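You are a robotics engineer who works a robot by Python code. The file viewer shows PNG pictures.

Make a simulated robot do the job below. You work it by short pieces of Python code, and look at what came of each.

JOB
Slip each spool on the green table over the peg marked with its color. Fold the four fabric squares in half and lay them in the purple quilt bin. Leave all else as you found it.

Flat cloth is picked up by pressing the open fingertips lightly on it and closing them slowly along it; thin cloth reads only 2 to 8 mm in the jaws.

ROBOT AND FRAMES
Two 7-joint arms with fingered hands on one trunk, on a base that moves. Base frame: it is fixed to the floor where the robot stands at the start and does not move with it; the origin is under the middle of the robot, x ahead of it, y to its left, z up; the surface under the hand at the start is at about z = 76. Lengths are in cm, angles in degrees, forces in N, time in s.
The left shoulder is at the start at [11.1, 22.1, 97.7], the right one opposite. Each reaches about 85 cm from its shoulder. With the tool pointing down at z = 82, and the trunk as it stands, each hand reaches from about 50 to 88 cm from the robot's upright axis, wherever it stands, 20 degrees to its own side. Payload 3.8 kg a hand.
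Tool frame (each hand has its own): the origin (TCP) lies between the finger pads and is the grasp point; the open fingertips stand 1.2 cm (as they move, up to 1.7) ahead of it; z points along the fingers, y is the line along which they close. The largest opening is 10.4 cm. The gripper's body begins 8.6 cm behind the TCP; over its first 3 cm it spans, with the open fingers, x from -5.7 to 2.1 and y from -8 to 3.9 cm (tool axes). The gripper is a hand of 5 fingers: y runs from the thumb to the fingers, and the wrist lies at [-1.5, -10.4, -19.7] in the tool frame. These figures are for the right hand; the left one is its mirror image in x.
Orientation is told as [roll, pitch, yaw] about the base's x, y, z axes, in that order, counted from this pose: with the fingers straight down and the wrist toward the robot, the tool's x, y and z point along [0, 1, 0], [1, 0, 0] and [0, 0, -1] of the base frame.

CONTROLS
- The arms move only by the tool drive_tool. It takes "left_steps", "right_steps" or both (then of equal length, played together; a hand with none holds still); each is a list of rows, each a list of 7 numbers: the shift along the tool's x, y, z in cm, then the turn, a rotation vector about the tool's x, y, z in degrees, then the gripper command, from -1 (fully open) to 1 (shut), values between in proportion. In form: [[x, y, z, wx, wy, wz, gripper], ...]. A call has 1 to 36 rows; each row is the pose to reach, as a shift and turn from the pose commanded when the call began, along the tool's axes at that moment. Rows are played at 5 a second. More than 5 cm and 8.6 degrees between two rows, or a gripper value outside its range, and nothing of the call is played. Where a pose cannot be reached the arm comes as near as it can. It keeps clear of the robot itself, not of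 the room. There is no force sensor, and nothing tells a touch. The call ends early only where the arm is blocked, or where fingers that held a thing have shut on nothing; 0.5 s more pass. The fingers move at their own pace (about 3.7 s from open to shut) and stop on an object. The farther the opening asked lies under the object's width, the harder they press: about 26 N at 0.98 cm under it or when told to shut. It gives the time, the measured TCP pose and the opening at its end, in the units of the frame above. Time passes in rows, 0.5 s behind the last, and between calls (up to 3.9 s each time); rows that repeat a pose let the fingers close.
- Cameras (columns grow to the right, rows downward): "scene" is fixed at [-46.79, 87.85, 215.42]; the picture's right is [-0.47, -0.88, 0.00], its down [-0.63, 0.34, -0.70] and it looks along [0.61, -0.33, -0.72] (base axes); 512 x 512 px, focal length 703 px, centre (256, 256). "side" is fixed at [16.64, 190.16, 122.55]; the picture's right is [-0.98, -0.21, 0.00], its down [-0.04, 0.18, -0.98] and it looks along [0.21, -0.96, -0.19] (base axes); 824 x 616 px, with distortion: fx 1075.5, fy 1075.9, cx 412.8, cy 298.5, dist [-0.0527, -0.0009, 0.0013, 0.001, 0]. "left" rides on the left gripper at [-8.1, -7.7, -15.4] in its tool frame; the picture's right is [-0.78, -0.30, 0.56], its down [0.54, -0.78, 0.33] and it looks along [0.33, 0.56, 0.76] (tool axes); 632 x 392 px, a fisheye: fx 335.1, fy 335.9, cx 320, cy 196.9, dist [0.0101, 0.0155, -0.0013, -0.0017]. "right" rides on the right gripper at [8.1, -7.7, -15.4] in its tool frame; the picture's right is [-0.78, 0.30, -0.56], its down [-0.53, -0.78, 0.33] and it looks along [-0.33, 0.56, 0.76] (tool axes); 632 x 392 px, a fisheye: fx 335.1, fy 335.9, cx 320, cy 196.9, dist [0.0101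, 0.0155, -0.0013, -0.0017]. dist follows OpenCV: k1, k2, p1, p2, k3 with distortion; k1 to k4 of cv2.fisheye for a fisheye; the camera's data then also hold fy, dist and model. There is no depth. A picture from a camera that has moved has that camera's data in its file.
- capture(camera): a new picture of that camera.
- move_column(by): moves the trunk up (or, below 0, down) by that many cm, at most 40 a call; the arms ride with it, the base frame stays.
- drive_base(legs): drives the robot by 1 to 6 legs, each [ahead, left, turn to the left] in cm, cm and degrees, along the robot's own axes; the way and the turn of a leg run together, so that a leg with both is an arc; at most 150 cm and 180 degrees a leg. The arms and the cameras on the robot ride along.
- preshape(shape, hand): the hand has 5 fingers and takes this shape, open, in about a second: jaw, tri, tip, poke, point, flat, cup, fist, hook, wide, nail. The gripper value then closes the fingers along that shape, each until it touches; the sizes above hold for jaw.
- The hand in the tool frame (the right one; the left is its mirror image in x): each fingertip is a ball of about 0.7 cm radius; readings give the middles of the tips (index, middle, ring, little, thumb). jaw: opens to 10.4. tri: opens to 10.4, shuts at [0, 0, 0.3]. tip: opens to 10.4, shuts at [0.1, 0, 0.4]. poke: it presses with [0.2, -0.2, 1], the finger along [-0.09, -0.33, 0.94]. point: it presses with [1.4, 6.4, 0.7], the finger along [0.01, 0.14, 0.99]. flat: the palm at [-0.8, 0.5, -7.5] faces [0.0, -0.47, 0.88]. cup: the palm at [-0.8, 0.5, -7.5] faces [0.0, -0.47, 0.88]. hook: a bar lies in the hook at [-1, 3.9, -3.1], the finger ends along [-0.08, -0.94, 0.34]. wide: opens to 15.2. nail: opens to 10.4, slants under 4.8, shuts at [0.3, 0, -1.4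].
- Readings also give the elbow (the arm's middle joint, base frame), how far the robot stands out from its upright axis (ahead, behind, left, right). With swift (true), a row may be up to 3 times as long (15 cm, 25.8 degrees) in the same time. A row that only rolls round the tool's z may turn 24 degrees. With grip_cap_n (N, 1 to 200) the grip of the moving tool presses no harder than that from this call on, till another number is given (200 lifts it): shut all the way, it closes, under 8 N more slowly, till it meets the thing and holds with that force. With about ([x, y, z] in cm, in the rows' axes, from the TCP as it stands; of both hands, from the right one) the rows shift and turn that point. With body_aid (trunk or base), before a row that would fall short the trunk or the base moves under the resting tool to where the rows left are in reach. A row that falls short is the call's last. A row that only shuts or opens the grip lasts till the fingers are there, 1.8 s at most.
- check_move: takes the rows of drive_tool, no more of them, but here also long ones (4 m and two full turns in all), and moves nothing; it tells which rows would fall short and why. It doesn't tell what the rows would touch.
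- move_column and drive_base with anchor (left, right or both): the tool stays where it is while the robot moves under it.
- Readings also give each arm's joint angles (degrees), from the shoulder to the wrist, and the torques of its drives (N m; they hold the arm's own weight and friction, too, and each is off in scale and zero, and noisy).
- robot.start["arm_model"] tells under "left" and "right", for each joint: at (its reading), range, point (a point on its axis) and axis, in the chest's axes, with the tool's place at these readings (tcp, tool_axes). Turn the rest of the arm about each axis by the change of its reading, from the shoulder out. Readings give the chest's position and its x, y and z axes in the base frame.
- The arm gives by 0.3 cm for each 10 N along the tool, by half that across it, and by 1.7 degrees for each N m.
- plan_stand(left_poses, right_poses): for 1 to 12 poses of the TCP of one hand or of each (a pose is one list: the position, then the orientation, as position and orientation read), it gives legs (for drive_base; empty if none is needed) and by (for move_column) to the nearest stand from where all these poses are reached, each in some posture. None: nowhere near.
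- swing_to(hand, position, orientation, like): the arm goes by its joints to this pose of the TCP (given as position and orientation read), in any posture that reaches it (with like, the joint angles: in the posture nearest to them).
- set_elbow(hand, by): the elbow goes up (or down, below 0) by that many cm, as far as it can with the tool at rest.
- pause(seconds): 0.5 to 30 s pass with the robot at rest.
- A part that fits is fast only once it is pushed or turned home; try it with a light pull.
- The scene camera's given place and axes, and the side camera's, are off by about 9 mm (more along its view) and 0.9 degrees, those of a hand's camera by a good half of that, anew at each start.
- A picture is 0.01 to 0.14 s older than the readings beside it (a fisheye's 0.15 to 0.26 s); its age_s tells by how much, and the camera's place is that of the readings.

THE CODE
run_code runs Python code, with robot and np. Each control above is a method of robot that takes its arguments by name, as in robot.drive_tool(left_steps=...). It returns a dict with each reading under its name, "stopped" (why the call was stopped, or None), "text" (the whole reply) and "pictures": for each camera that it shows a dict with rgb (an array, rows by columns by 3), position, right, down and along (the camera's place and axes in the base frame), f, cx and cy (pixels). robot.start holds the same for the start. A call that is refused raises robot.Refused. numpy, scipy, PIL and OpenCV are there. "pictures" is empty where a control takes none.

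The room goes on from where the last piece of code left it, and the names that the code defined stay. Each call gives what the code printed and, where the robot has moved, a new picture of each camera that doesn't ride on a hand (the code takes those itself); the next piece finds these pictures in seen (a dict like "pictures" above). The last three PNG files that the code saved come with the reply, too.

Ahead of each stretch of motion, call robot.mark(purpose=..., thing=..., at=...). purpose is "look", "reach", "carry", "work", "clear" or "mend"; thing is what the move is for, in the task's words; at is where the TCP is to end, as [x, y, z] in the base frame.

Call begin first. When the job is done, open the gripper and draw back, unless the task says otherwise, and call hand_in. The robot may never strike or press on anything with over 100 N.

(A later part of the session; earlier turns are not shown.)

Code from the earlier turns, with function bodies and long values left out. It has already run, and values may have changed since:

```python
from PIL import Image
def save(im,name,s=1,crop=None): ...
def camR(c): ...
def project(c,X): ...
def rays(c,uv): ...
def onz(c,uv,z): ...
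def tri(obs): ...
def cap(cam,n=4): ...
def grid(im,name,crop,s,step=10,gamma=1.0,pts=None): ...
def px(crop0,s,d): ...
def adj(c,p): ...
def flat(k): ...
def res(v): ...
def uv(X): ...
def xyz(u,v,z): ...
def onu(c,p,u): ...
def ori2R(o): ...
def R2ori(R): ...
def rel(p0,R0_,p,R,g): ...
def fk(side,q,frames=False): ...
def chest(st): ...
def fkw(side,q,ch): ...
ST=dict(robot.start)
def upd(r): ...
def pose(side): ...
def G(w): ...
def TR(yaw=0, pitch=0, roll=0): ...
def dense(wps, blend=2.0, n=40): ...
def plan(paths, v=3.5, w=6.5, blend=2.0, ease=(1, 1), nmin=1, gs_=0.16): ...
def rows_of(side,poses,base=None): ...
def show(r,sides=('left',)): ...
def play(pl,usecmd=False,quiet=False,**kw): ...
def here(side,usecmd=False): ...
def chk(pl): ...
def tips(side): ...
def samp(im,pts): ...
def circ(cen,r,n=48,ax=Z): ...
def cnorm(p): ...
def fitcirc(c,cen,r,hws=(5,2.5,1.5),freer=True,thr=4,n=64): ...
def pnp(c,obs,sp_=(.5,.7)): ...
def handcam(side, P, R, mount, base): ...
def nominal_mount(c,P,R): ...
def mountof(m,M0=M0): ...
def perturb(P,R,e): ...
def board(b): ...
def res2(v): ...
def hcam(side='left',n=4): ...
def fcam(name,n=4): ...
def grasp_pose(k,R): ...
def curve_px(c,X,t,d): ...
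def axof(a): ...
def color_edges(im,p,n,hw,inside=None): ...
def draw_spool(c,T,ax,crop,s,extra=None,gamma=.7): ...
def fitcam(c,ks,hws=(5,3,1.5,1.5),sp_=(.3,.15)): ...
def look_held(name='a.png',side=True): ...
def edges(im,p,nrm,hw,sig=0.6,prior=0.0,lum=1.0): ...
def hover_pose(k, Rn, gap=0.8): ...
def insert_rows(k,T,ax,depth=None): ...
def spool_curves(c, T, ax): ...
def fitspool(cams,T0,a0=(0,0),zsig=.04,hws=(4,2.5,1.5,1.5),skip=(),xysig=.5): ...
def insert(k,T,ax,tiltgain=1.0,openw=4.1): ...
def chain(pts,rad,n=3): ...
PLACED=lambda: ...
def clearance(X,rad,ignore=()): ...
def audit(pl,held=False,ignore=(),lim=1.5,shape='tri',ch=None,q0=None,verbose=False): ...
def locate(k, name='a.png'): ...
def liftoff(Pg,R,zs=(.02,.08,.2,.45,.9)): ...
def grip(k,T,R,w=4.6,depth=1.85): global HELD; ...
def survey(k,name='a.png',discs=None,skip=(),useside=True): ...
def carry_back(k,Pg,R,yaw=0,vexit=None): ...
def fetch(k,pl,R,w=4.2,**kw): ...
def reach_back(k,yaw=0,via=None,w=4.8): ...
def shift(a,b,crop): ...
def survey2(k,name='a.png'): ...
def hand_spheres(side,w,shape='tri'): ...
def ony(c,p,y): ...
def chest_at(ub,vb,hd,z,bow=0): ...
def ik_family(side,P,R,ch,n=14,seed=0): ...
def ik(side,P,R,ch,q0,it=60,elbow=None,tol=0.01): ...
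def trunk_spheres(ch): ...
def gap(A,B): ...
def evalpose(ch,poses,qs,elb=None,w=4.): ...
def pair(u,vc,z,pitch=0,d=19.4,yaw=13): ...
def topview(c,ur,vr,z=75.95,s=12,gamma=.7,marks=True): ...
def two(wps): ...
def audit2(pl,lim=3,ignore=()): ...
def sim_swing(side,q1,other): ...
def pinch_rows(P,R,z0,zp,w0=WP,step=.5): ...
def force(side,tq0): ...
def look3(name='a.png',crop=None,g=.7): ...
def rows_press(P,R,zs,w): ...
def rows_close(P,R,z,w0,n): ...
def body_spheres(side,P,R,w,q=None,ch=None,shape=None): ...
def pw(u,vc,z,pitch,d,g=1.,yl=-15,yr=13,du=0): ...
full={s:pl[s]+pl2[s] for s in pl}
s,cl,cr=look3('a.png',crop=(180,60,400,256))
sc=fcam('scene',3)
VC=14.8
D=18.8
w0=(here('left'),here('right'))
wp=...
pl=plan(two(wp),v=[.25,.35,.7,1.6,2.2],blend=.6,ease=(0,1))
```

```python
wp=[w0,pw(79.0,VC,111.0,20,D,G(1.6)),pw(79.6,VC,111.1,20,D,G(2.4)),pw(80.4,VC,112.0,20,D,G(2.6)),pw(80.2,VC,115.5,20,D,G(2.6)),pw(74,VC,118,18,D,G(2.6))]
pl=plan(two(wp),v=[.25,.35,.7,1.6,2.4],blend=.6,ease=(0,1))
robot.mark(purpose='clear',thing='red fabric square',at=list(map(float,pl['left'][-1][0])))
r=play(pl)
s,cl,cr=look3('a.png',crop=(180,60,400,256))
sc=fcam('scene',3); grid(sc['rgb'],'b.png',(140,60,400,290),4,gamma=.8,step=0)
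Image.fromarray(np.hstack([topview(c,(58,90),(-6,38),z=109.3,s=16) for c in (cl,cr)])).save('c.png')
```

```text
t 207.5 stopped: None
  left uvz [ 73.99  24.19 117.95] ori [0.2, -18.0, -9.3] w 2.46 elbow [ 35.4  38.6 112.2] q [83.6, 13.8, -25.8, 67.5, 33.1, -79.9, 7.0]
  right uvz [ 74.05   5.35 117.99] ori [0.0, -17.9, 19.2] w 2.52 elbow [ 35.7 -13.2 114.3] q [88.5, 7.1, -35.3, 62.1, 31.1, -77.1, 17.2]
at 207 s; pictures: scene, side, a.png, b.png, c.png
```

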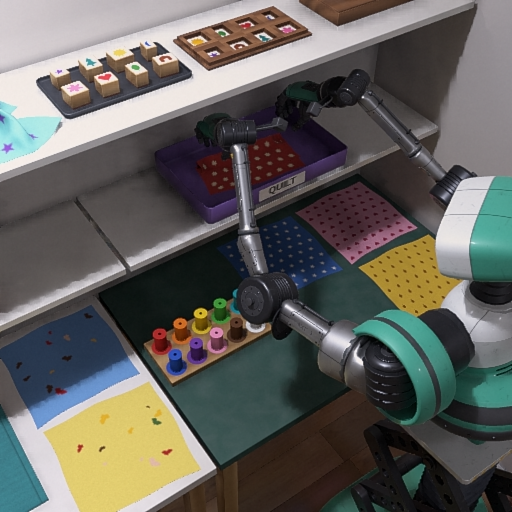

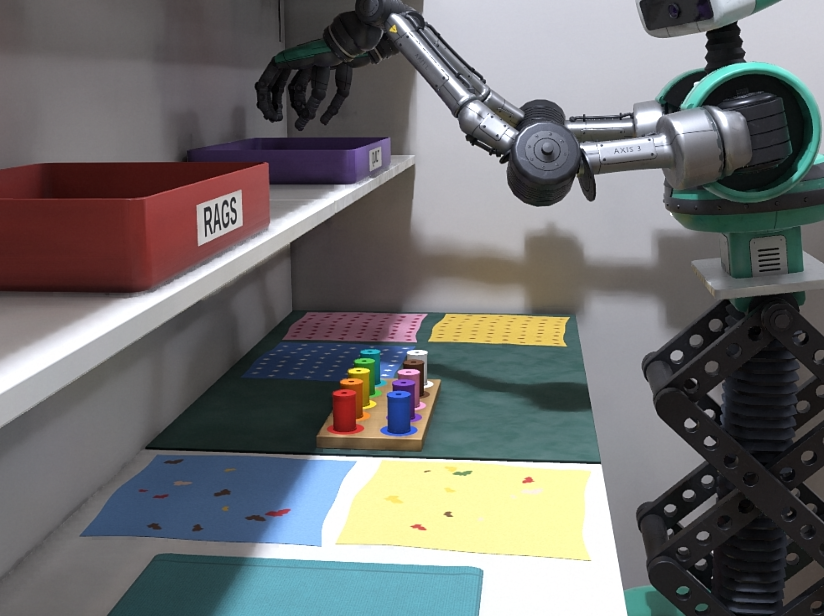

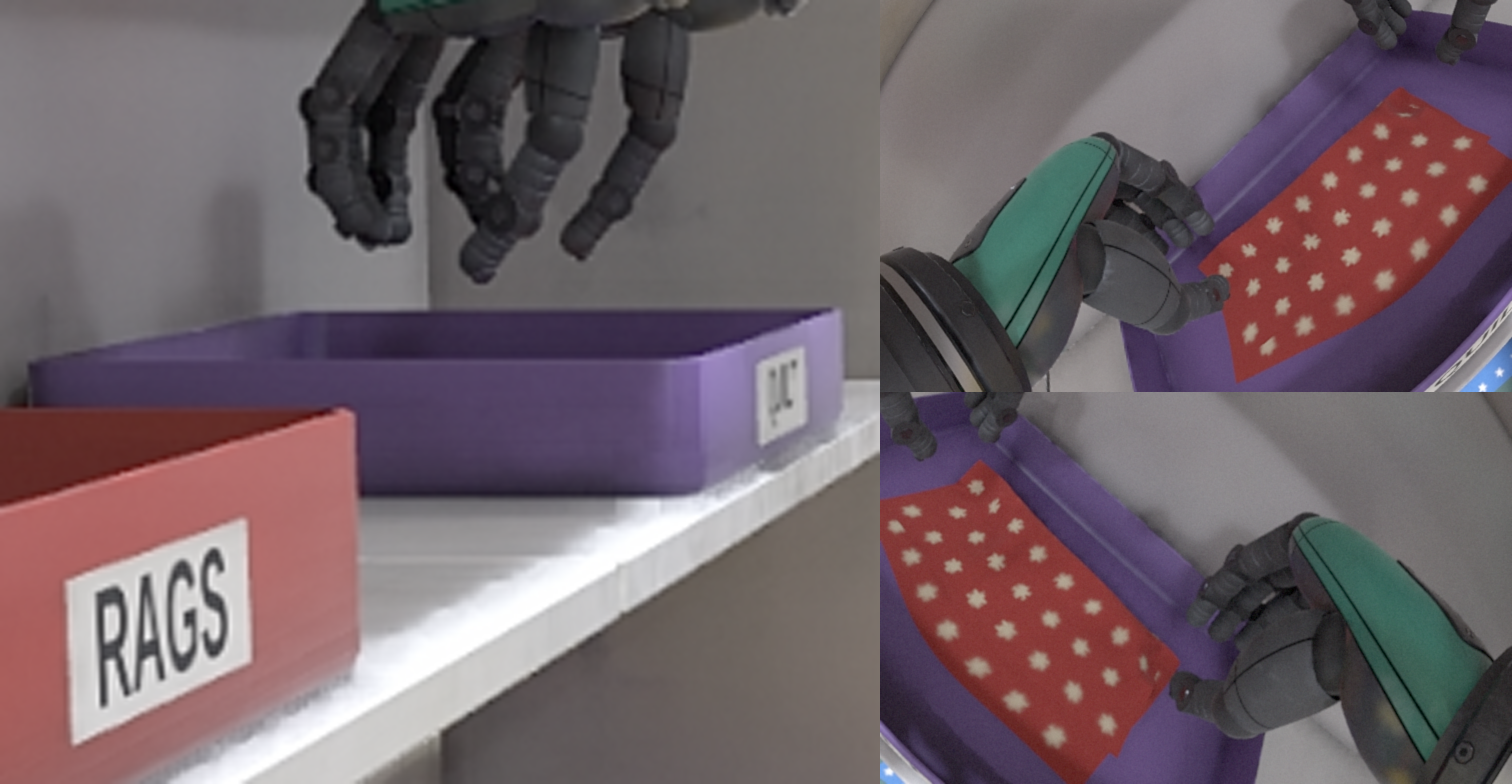

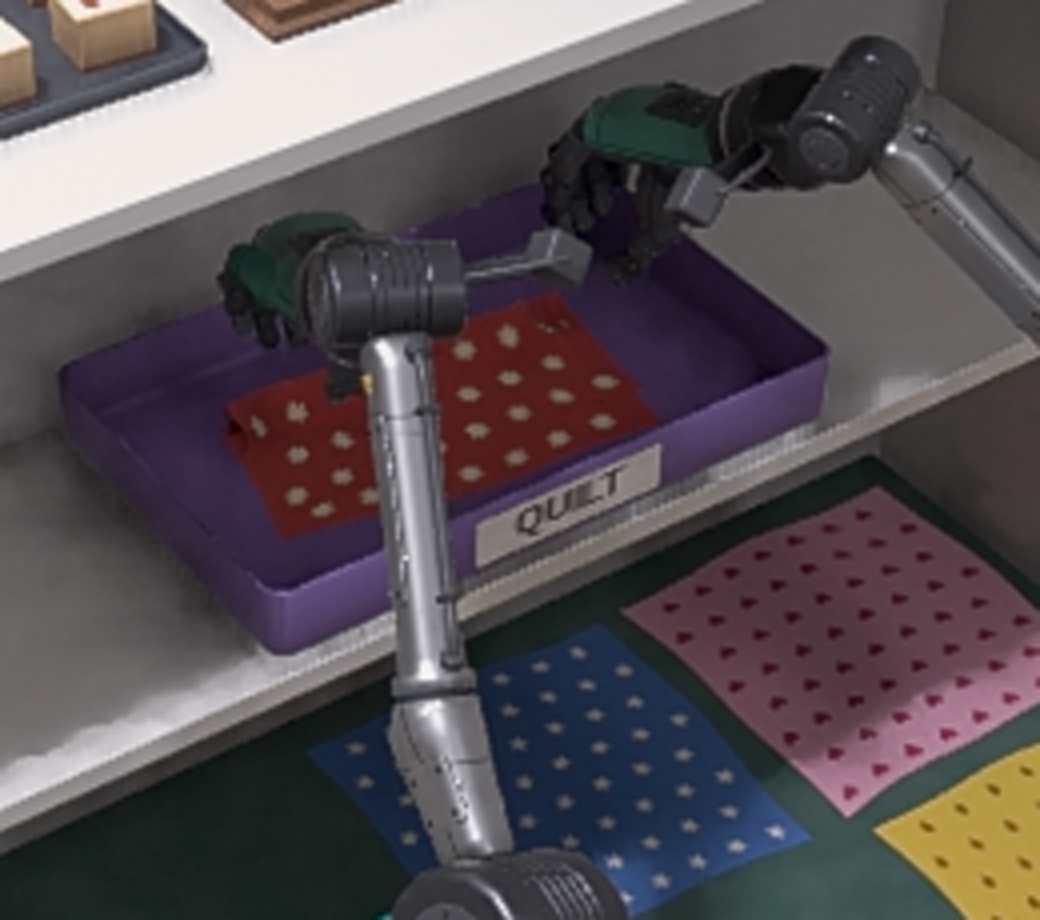

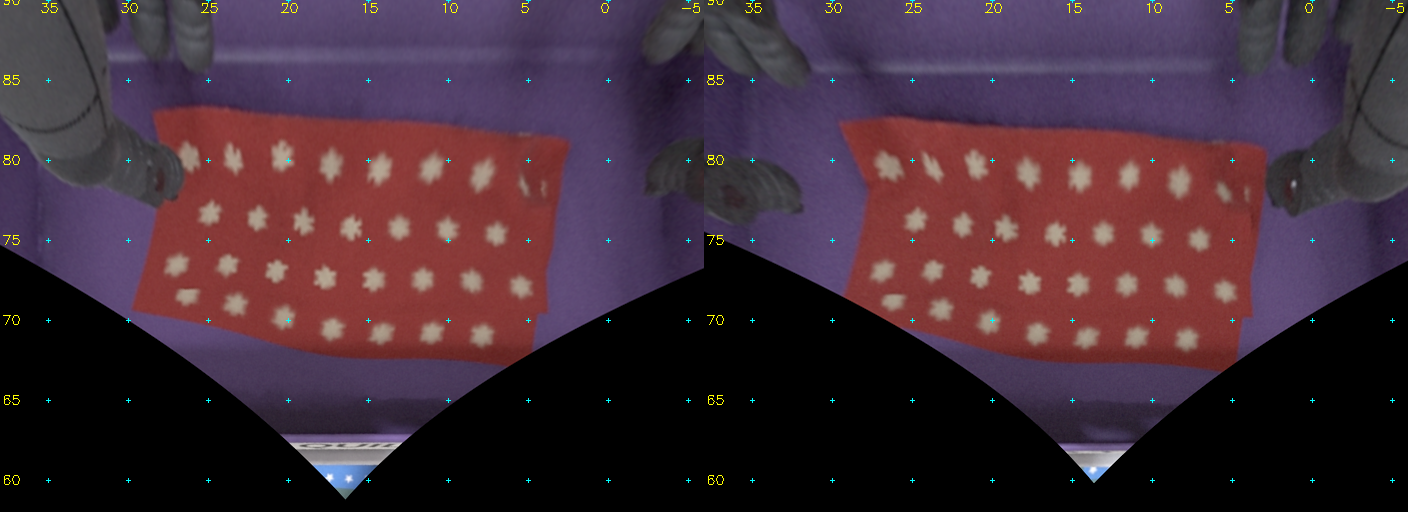

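```python
cl=hcam('left',6); cr=hcam('right',6)
grid(cl['rgb'],'a.png',(300,60,632,392),4,gamma=.8,step=10)
grid(cr['rgb'],'b.png',(0,60,332,392),4,gamma=.8,step=10)
sc=fcam('scene',8); grid(sc['rgb'],'c.png',(180,120,320,210),10,gamma=.6,step=5)
```

```text
at 207 s; pictures: a.png, b.png, c.png
```

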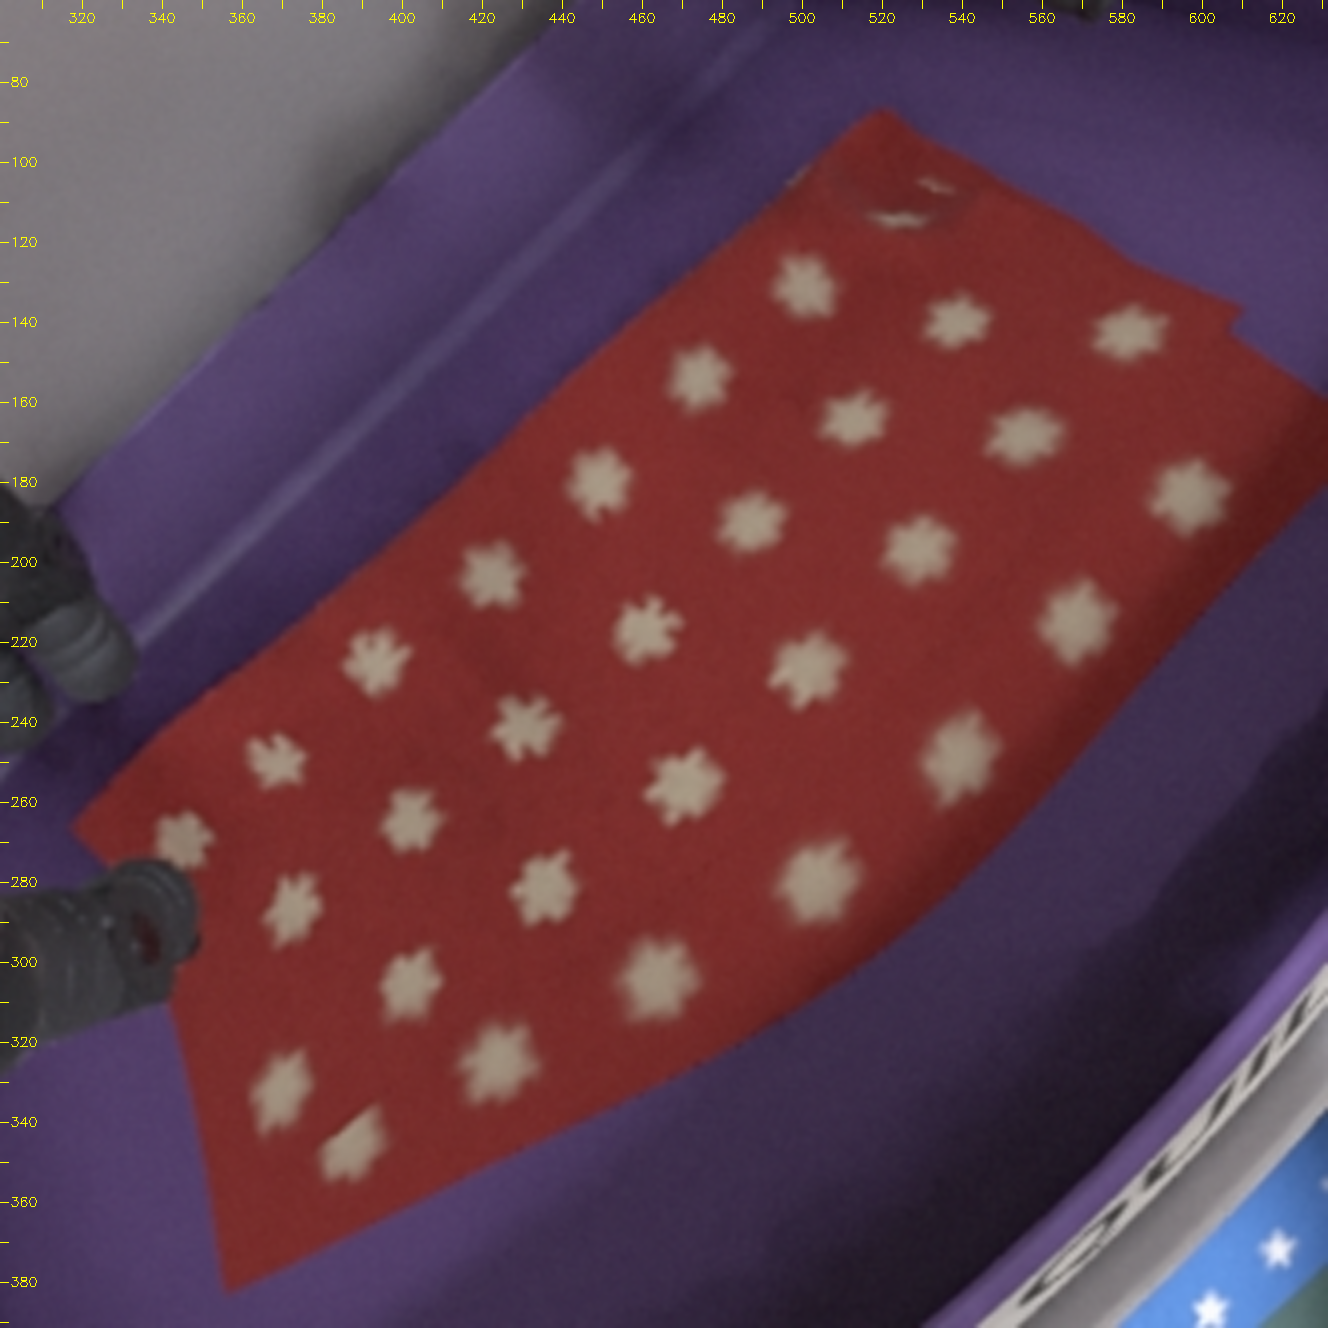

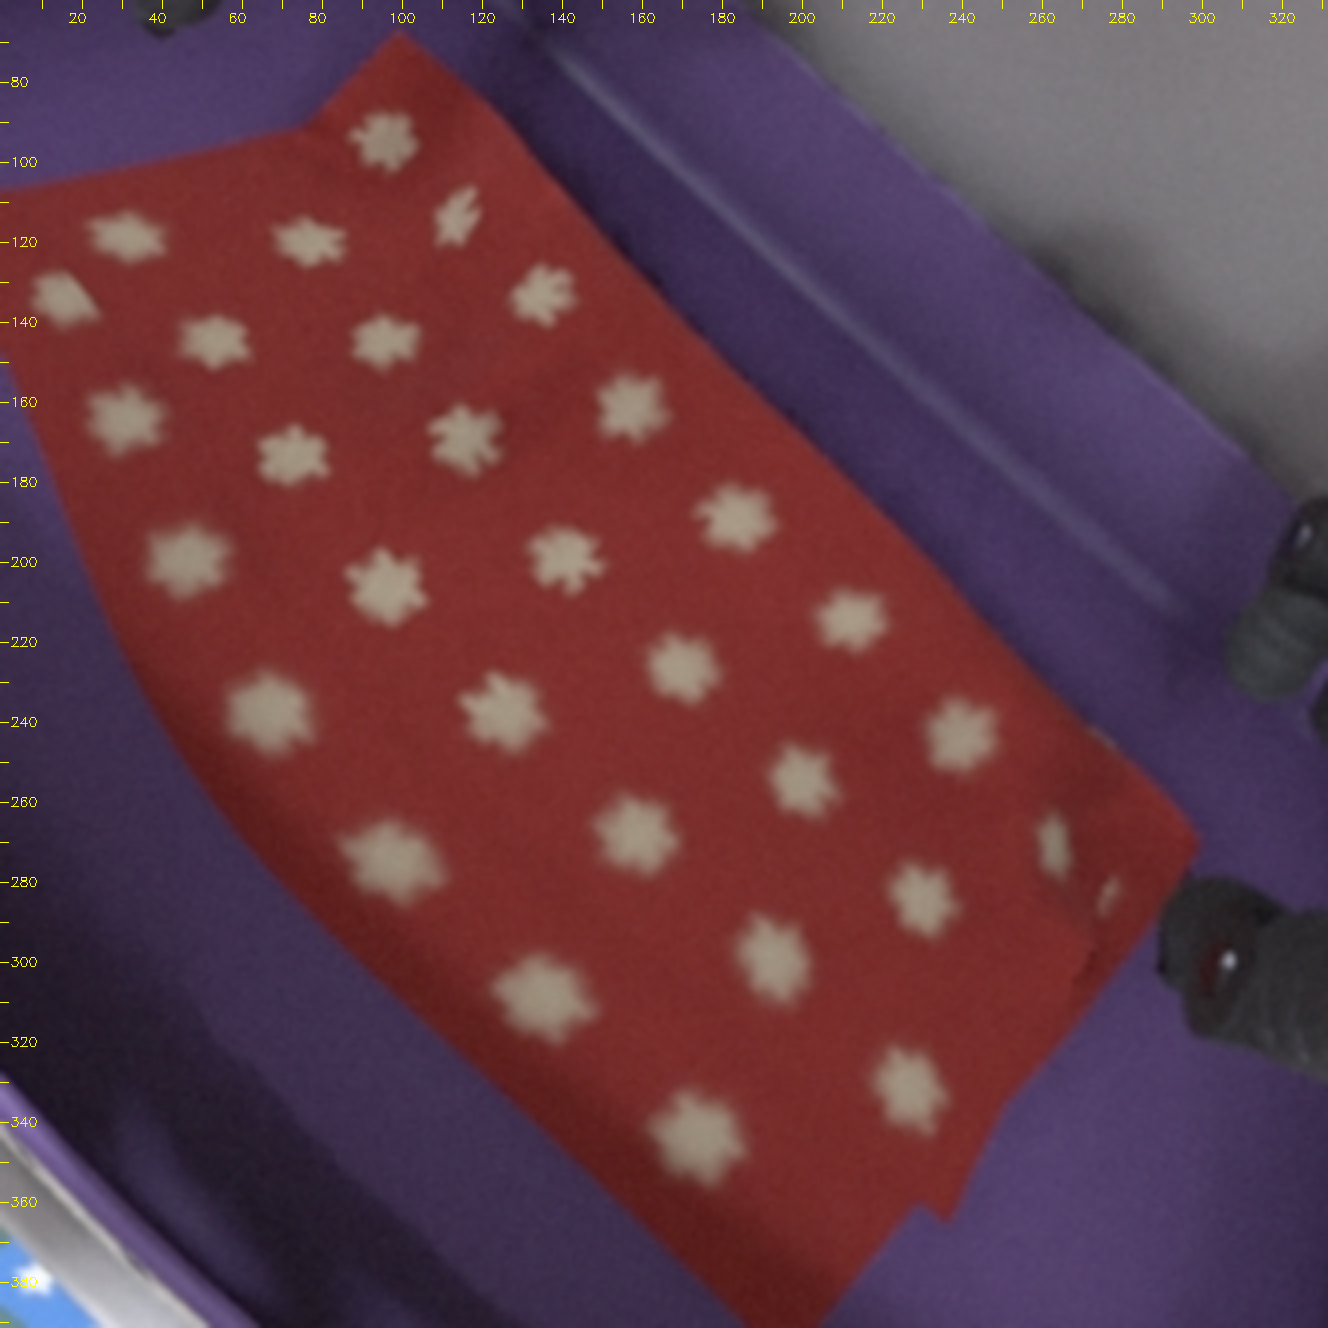

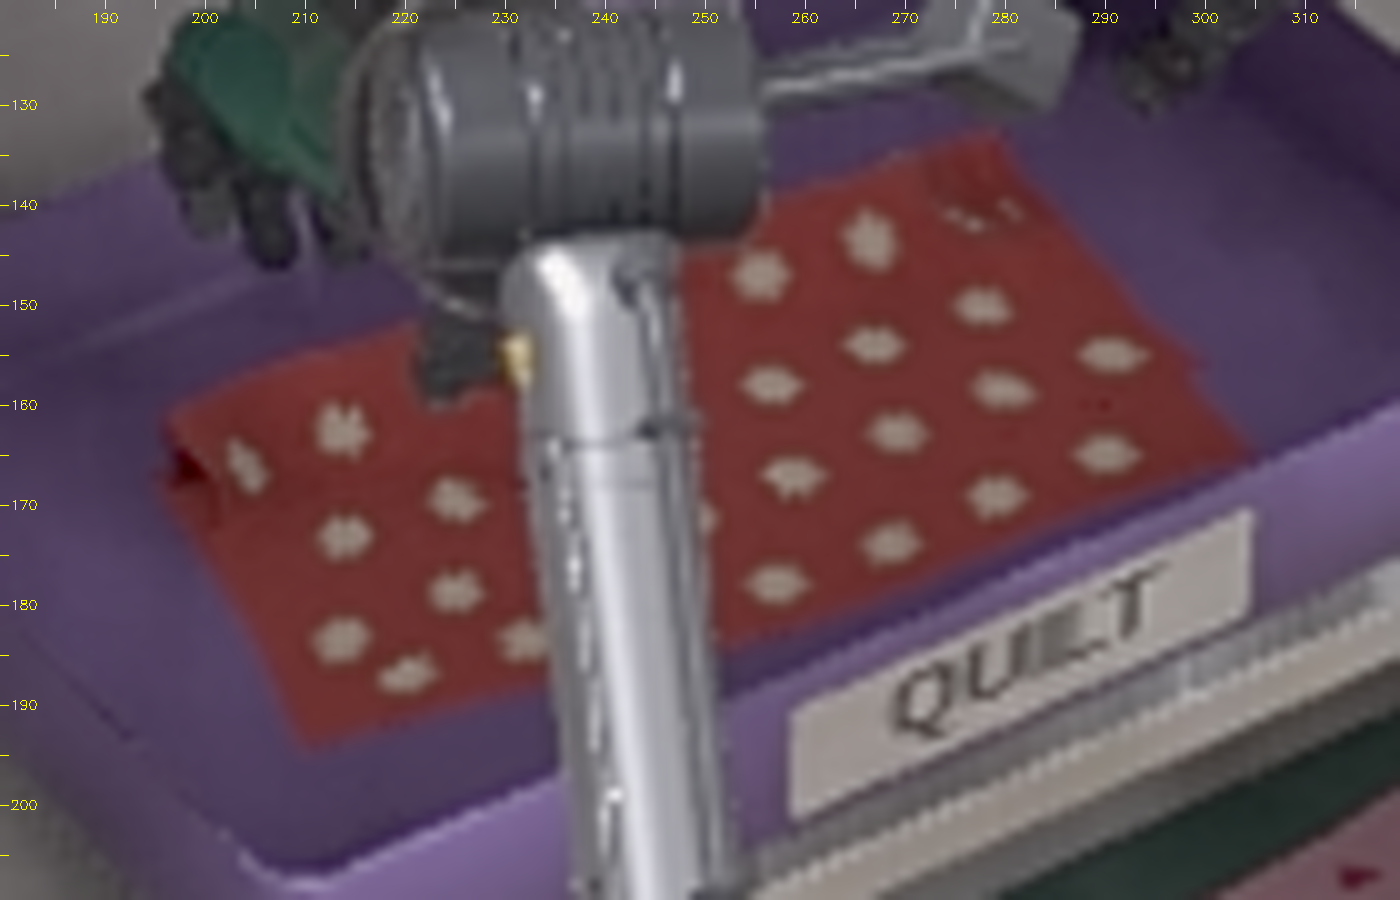

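```python
from scipy import ndimage as ndi
def dots(c,fn,amin=25,amax=900):
    a=np.asarray(c['rgb'],float); m=fn(a); lab,n=ndi.label(m); out=[]
    for i,sl in enumerate(ndi.find_objects(lab)):
        mm=lab[sl]==i+1
        if amin<=mm.sum()<=amax:
            y,x=ndi.center_of_mass(mm); out.append((x+sl[1].start,y+sl[0].start))
    return np.array(out)
fn=lambda a:(a[...,0]>110)&(a[...,1]>85)&(a[...,0]-a[...,2]>15)
dl=dots(cl,fn); dr=dots(cr,fn)
def match(cl,dl,cr,dr,z,box):
    A=uv(onz(cl,dl,z)); B=uv(onz(cr,dr,z)); out=[]
    for i,a in enumerate(A):
        if not(box[0]<a[0]<box[1] and box[2]<a[1]<box[3]): continue
        d=np.linalg.norm(B-a,axis=1); j=d.argmin()
        if d[j]<1.6:
            X,e=tri([(cl,dl[i]),(cr,dr[j])]); out.append(np.r_[uv(X),np.abs(e).max()])
    out=np.array(out); return out
M=match(cl,dl,cr,dr,109.6,(60,86,-3,34))
for m in M[np.lexsort((M[:,1],np.round(M[:,0]/3.3)))]: print(m.round(2))
for nm,a,b in (('fold R',(520.5,86.5),(299.5,270)),('fold L',(317,266),(99.5,67)),('top R',(610.5,137),(236.5,365))):
    X,e=tri([(cl,np.array(a)),(cr,np.array(b))]); print(nm,uv(X).round(2),e)
```

```text
[ 68.97   7.82 109.21   1.7 ]
[ 69.09  11.   109.23   1.8 ]
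[ 69.05  14.12 109.24   1.7 ]
[ 69.31  17.21 109.24   1.7 ]
[ 70.01  20.23 109.25   1.6 ]
[ 70.79  23.23 109.31   1.7 ]
[ 71.96   5.43 109.23   1.7 ]
[ 72.24   8.53 109.32   1.7 ]
[ 72.35  11.58 109.31   1.8 ]
[ 72.33  14.64 109.33   1.7 ]
[ 72.43  17.65 109.33   1.7 ]
[ 72.77  20.7  109.46   1.7 ]
[ 73.23  23.71 109.35   1.6 ]
[ 71.34  26.26 109.3    1.7 ]
[ 73.19  26.85 109.38   1.6 ]
[ 75.11   7.07 109.38   1.6 ]
[ 75.45  10.07 109.28   1.7 ]
[ 75.54  13.05 109.31   1.7 ]
[ 75.5   16.06 109.36   1.7 ]
[ 75.6   19.03 109.67   1.8 ]
[ 76.09  21.88 109.33   1.7 ]
[ 76.35  24.78 109.39   1.7 ]
[ 78.13   8.33 110.05   1.5 ]
[ 78.5   11.37 110.1    1.6 ]
[ 78.69  14.39 109.83   1.8 ]
[ 78.54  17.42 110.21   1.7 ]
[ 78.62  20.29 110.69   1.6 ]
[ 78.95  23.21 110.17   1.7 ]
[ 78.99  25.81 110.24   1.8 ]
fold R [ 79.98   3.15 110.17] [array([1.3, 1. ]), array([ 0.9, -1.6])]
fold L [ 80.11  27.36 111.71] [array([1.6, 1.5]), array([ 1.4, -1.7])]
top R [ 70.35   3.7  109.17] [array([1.2, 0.7]), array([ 0.6, -1.4])]
at 207 s; pictures: none, as the robot has not moved
```

```python
print(ST['left_fingertips'],ST['right_fingertips'])
def at_thumb(side,u,v,zc,R,rad=.82):
    t=np.array(ST[side+'_fingertips'][4]); return xyz(u,v,zc+rad)-R@t
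RL,RR=TR(-15,18),TR(13,18); g=G(2.6)
def tw(ul,vl,ur,vr,dz,dzr=None): return ((at_thumb('left',ul,vl,109.33+dz,RL),RL,g),(at_thumb('right',ur,vr,109.33+(dz if dzr is None else dzr),RR),RR,g))
wp=[(here('left'),here('right')),tw(74,25.3,73.3,5.7,2.0),tw(74,25.3,73.3,5.7,.45)]
pl=plan(two(wp),v=[2.2,.8],blend=1,ease=(1,1))
audit2(pl,4); print(uv(pl['left'][-1][0]),uv(pl['right'][-1][0]))
robot.mark(purpose='reach',thing='red fabric square',at=list(map(float,pl['right'][-1][0])))
r=play(pl)
tq1={s:np.array(ST[s+'_joint torques']) for s in ('left','right')}
for s in ('left','right'): print(s,uv(tips(s)[4]).round(2),ST[s+'_fingertips'][4],tq1[s])
s,cl,cr=look3('a.png',crop=(180,60,400,256))
```

```text
[[-0.64, 2.03, 0.35], [1.08, 1.96, 0.38], [2.79, 2.06, -0.02], [4.29, 2.25, -1.2], [0.09, -2.09, 0.33]] [[0.56, 1.99, 0.36], [-1.05, 1.97, 0.4], [-2.66, 2.12, 0.04], [-4.19, 2.22, -1.18], [-0.05, -2.06, 0.23]]
6 rows; ik err 0.0 {'l:shelf': (1.2, 5), 'l:binfloor': (0.9, 5), 'r:shelf': (1.1, 5), 'r:binfloor': (0.8, 5)}
   left q min [ 77.  14. -26.  66.  32. -79.   6.] max [ 83.  15. -26.  67.  33. -73.   7.] elbow end [ 35.  39. 109.]
   right q min [ 81.   7. -37.  62.  28. -76.  18.] max [ 87.   8. -36.  64.  31. -71.  19.] elbow end [ 35. -13. 111.]
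[ 75.79818402  24.72500319 111.55969417] [ 75.12846302   6.17344915 111.45531801]
t 209.6 stopped: None
  left uvz [ 75.85  24.74 111.57] ori [-0.3, -17.8, -9.2] w 2.46 elbow [ 34.7  39.  109. ] q [77.1, 14.5, -25.9, 66.6, 32.6, -73.1, 5.6]
  right uvz [ 75.08   6.17 111.54] ori [-0.1, -17.8, 18.8] w 2.52 elbow [ 35.3 -13.6 110.9] q [81.9, 8.1, -38.5, 64.2, 29.2, -71.5, 20.0]
left [ 74.05  25.32 110.62] [0.09, -2.09, 0.33] [24.57  0.21  2.91  7.53 -0.04  1.12  0.04]
right [ 73.24   5.7  110.69] [-0.05, -2.06, 0.23] [20.02  1.65  5.37  3.25 -0.54  0.82 -0.06]
at 210 s; pictures: scene, side, a.png
```

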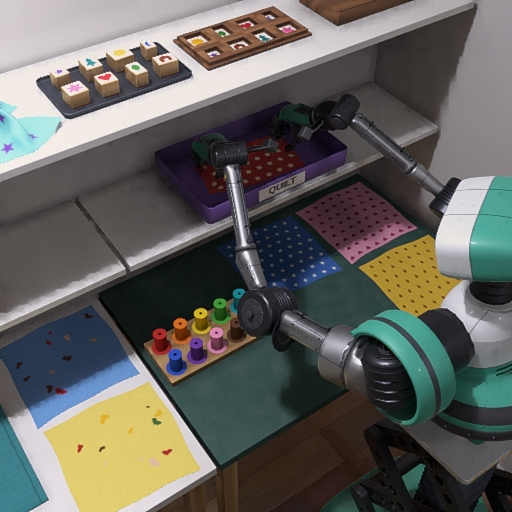

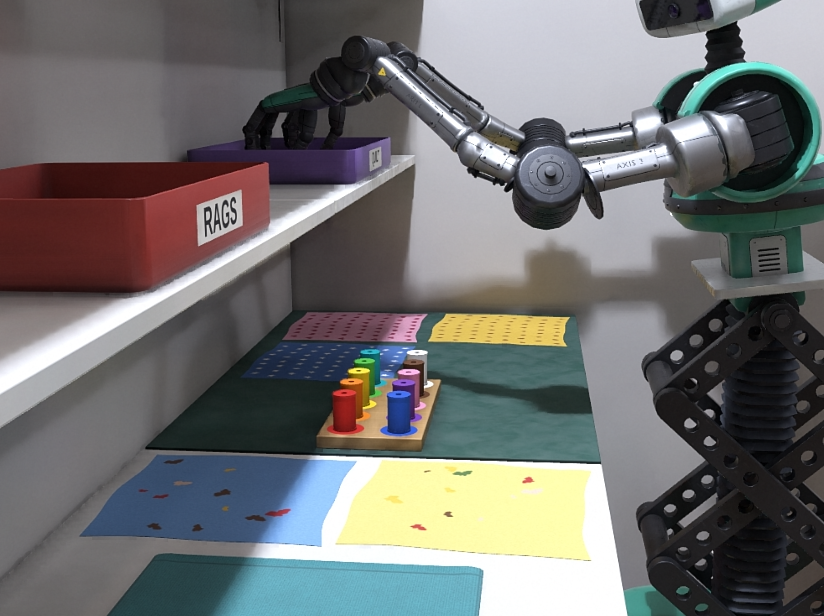

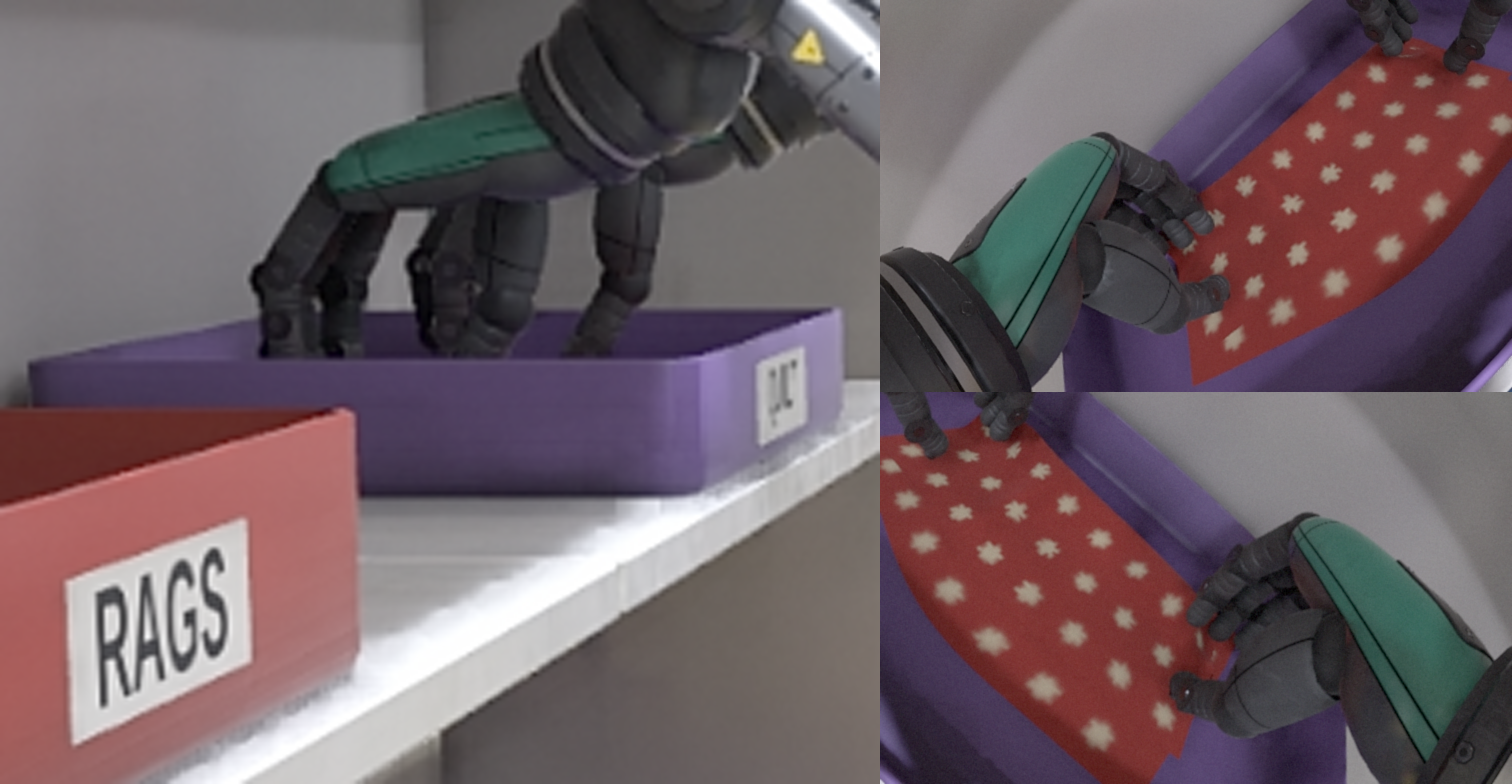

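```python
robot.mark(purpose='work',thing='red fabric square',at=list(map(float,tw(74,25.3,70.1,6.0,0)[1][0])))
def seq(ws): return {'left':[w[0] for w in ws],'right':[w[1] for w in ws]}
r=play(seq([tw(74,25.3,73.3,5.7,.15),tw(74,25.3,73.3,5.7,-.05)]),usecmd=True)
for s in ('left','right'): print(s,uv(tips(s)[4]).round(2),ST[s+'_fingertips'][4],force(s,tq1),ST[s+'_joint torques'])
```

```text
t 210.3 stopped: None
  left uvz [ 75.79  24.75 111.12] ori [-0.4, -17.8, -9.2] w 2.46 elbow [ 34.6  39.1 108.7] q [76.4, 14.6, -25.9, 67.2, 32.5, -72.8, 5.7]
  right uvz [ 75.16   6.17 111.1 ] ori [-0.1, -17.8, 18.8] w 2.52 elbow [ 35.2 -13.7 110.6] q [81.5, 8.2, -38.6, 64.2, 29.0, -71.2, 20.0]
left [ 73.99  25.33 110.17] [0.09, -2.09, 0.33] [ 0.2 -0.   1.8] [23.02, 0.29, 2.75, 7.2, -0.08, 0.98, 0.05]
right [ 73.32   5.7  110.25] [-0.05, -2.06, 0.23] [-1.5 -0.1 -0.3] [20.17, 1.72, 5.86, 3.09, -0.61, 1.02, -0.04]
at 210 s; pictures: scene, side
```

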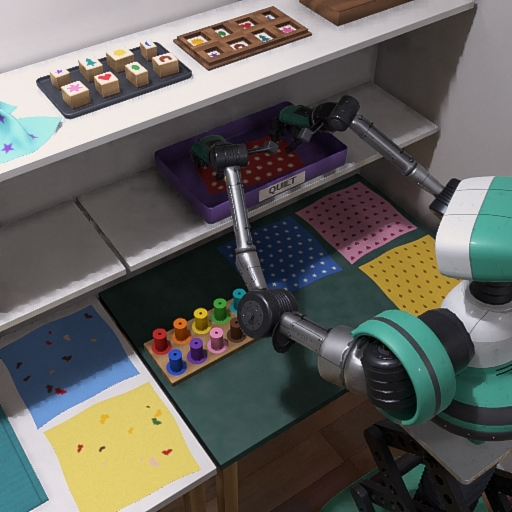

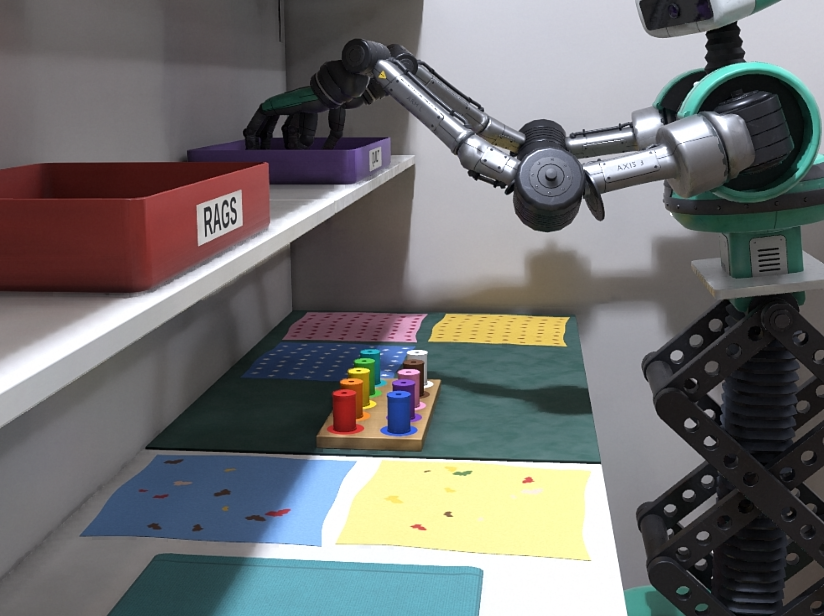

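```python
r=play(seq([tw(74,25.3,73.3,5.7,-.22,-.3)]),usecmd=True)
for s in ('left','right'): print(s,uv(tips(s)[4]).round(2),ST[s+'_fingertips'][4],force(s,tq1),ST[s+'_joint torques'])
c=robot.capture(camera='left'); print([k for k in c.keys()])
print(c.get('left_joint torques'))
```

```text
t 210.9 stopped: None
  left uvz [ 75.71  24.75 111.06] ori [-0.3, -17.8, -9.2] w 2.48 elbow [ 34.6  39.1 108.6] q [76.3, 14.6, -25.9, 67.2, 32.5, -72.7, 5.7]
  right uvz [ 75.06   6.16 110.99] ori [-0.1, -17.8, 18.8] w 2.53 elbow [ 35.2 -13.7 110.6] q [81.2, 8.3, -38.6, 64.3, 28.9, -71.0, 20.0]
left [ 74.01  25.19 110.13] [-0.02, -1.96, 0.35] [-0.7 -0.4  3.6] [22.04, 0.58, 2.37, 6.05, 0.0, 0.64, 0.02]
right [ 73.23   5.79 110.14] [0.05, -2.04, 0.24] [-1.  -0.1  2.1] [18.49, 1.73, 5.31, 2.33, -0.41, 0.58, -0.08]
['stopped', 'text', 'taken', 'pictures']
None
at 211 s; pictures: scene, side
```

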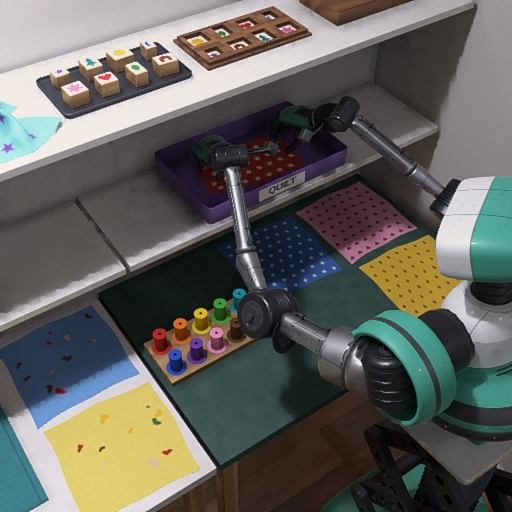

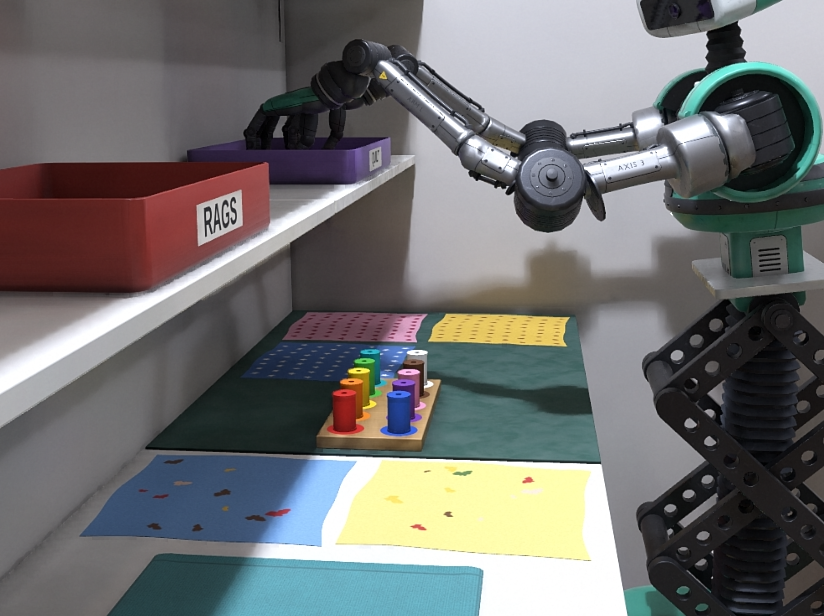

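```python
ws=[tw(74,25.3,73.3-3.1*t,5.7+.3*t,-.22,-.3) for t in (.1,.28,.46,.64,.82,.94,1)]
r=play(seq(ws),usecmd=True)
for s in ('left','right'): print(s,uv(tips(s)[4]).round(2),ST[s+'_fingertips'][4],force(s,tq1),ST[s+'_joint torques'])
s,cl,cr=look3('a.png',crop=(180,60,400,256))
sc=fcam('scene',3); grid(sc['rgb'],'b.png',(140,60,400,290),4,gamma=.8,step=0)
Image.fromarray(np.hstack([topview(c,(58,90),(-6,38),z=109.3,s=16) for c in (cl,cr)])).save('c.png')
```

```text
t 212.8 stopped: None
  left uvz [ 75.63  24.79 111.08] ori [-0.4, -17.9, -9.2] w 2.44 elbow [ 34.6  39.2 108.6] q [76.1, 14.8, -25.8, 67.5, 32.5, -72.9, 5.7]
  right uvz [ 71.93   6.36 111.01] ori [0.0, -17.8, 18.8] w 2.62 elbow [ 34.6 -15.2 108.7] q [77.4, 11.2, -38.4, 75.4, 28.1, -76.3, 23.6]
left [ 73.92  25.23 110.14] [-0.02, -1.96, 0.35] [-0.1 -0.4  4.8] [21.08, 0.48, 2.32, 5.72, -0.09, 0.33, -0.01]
right [ 70.03   5.91 110.14] [-0.02, -2.12, 0.23] [-3.8 -1.   3.7] [17.84, 1.38, 5.27, 1.1, -0.32, 0.34, -0.08]
at 213 s; pictures: scene, side, a.png, b.png, c.png
```

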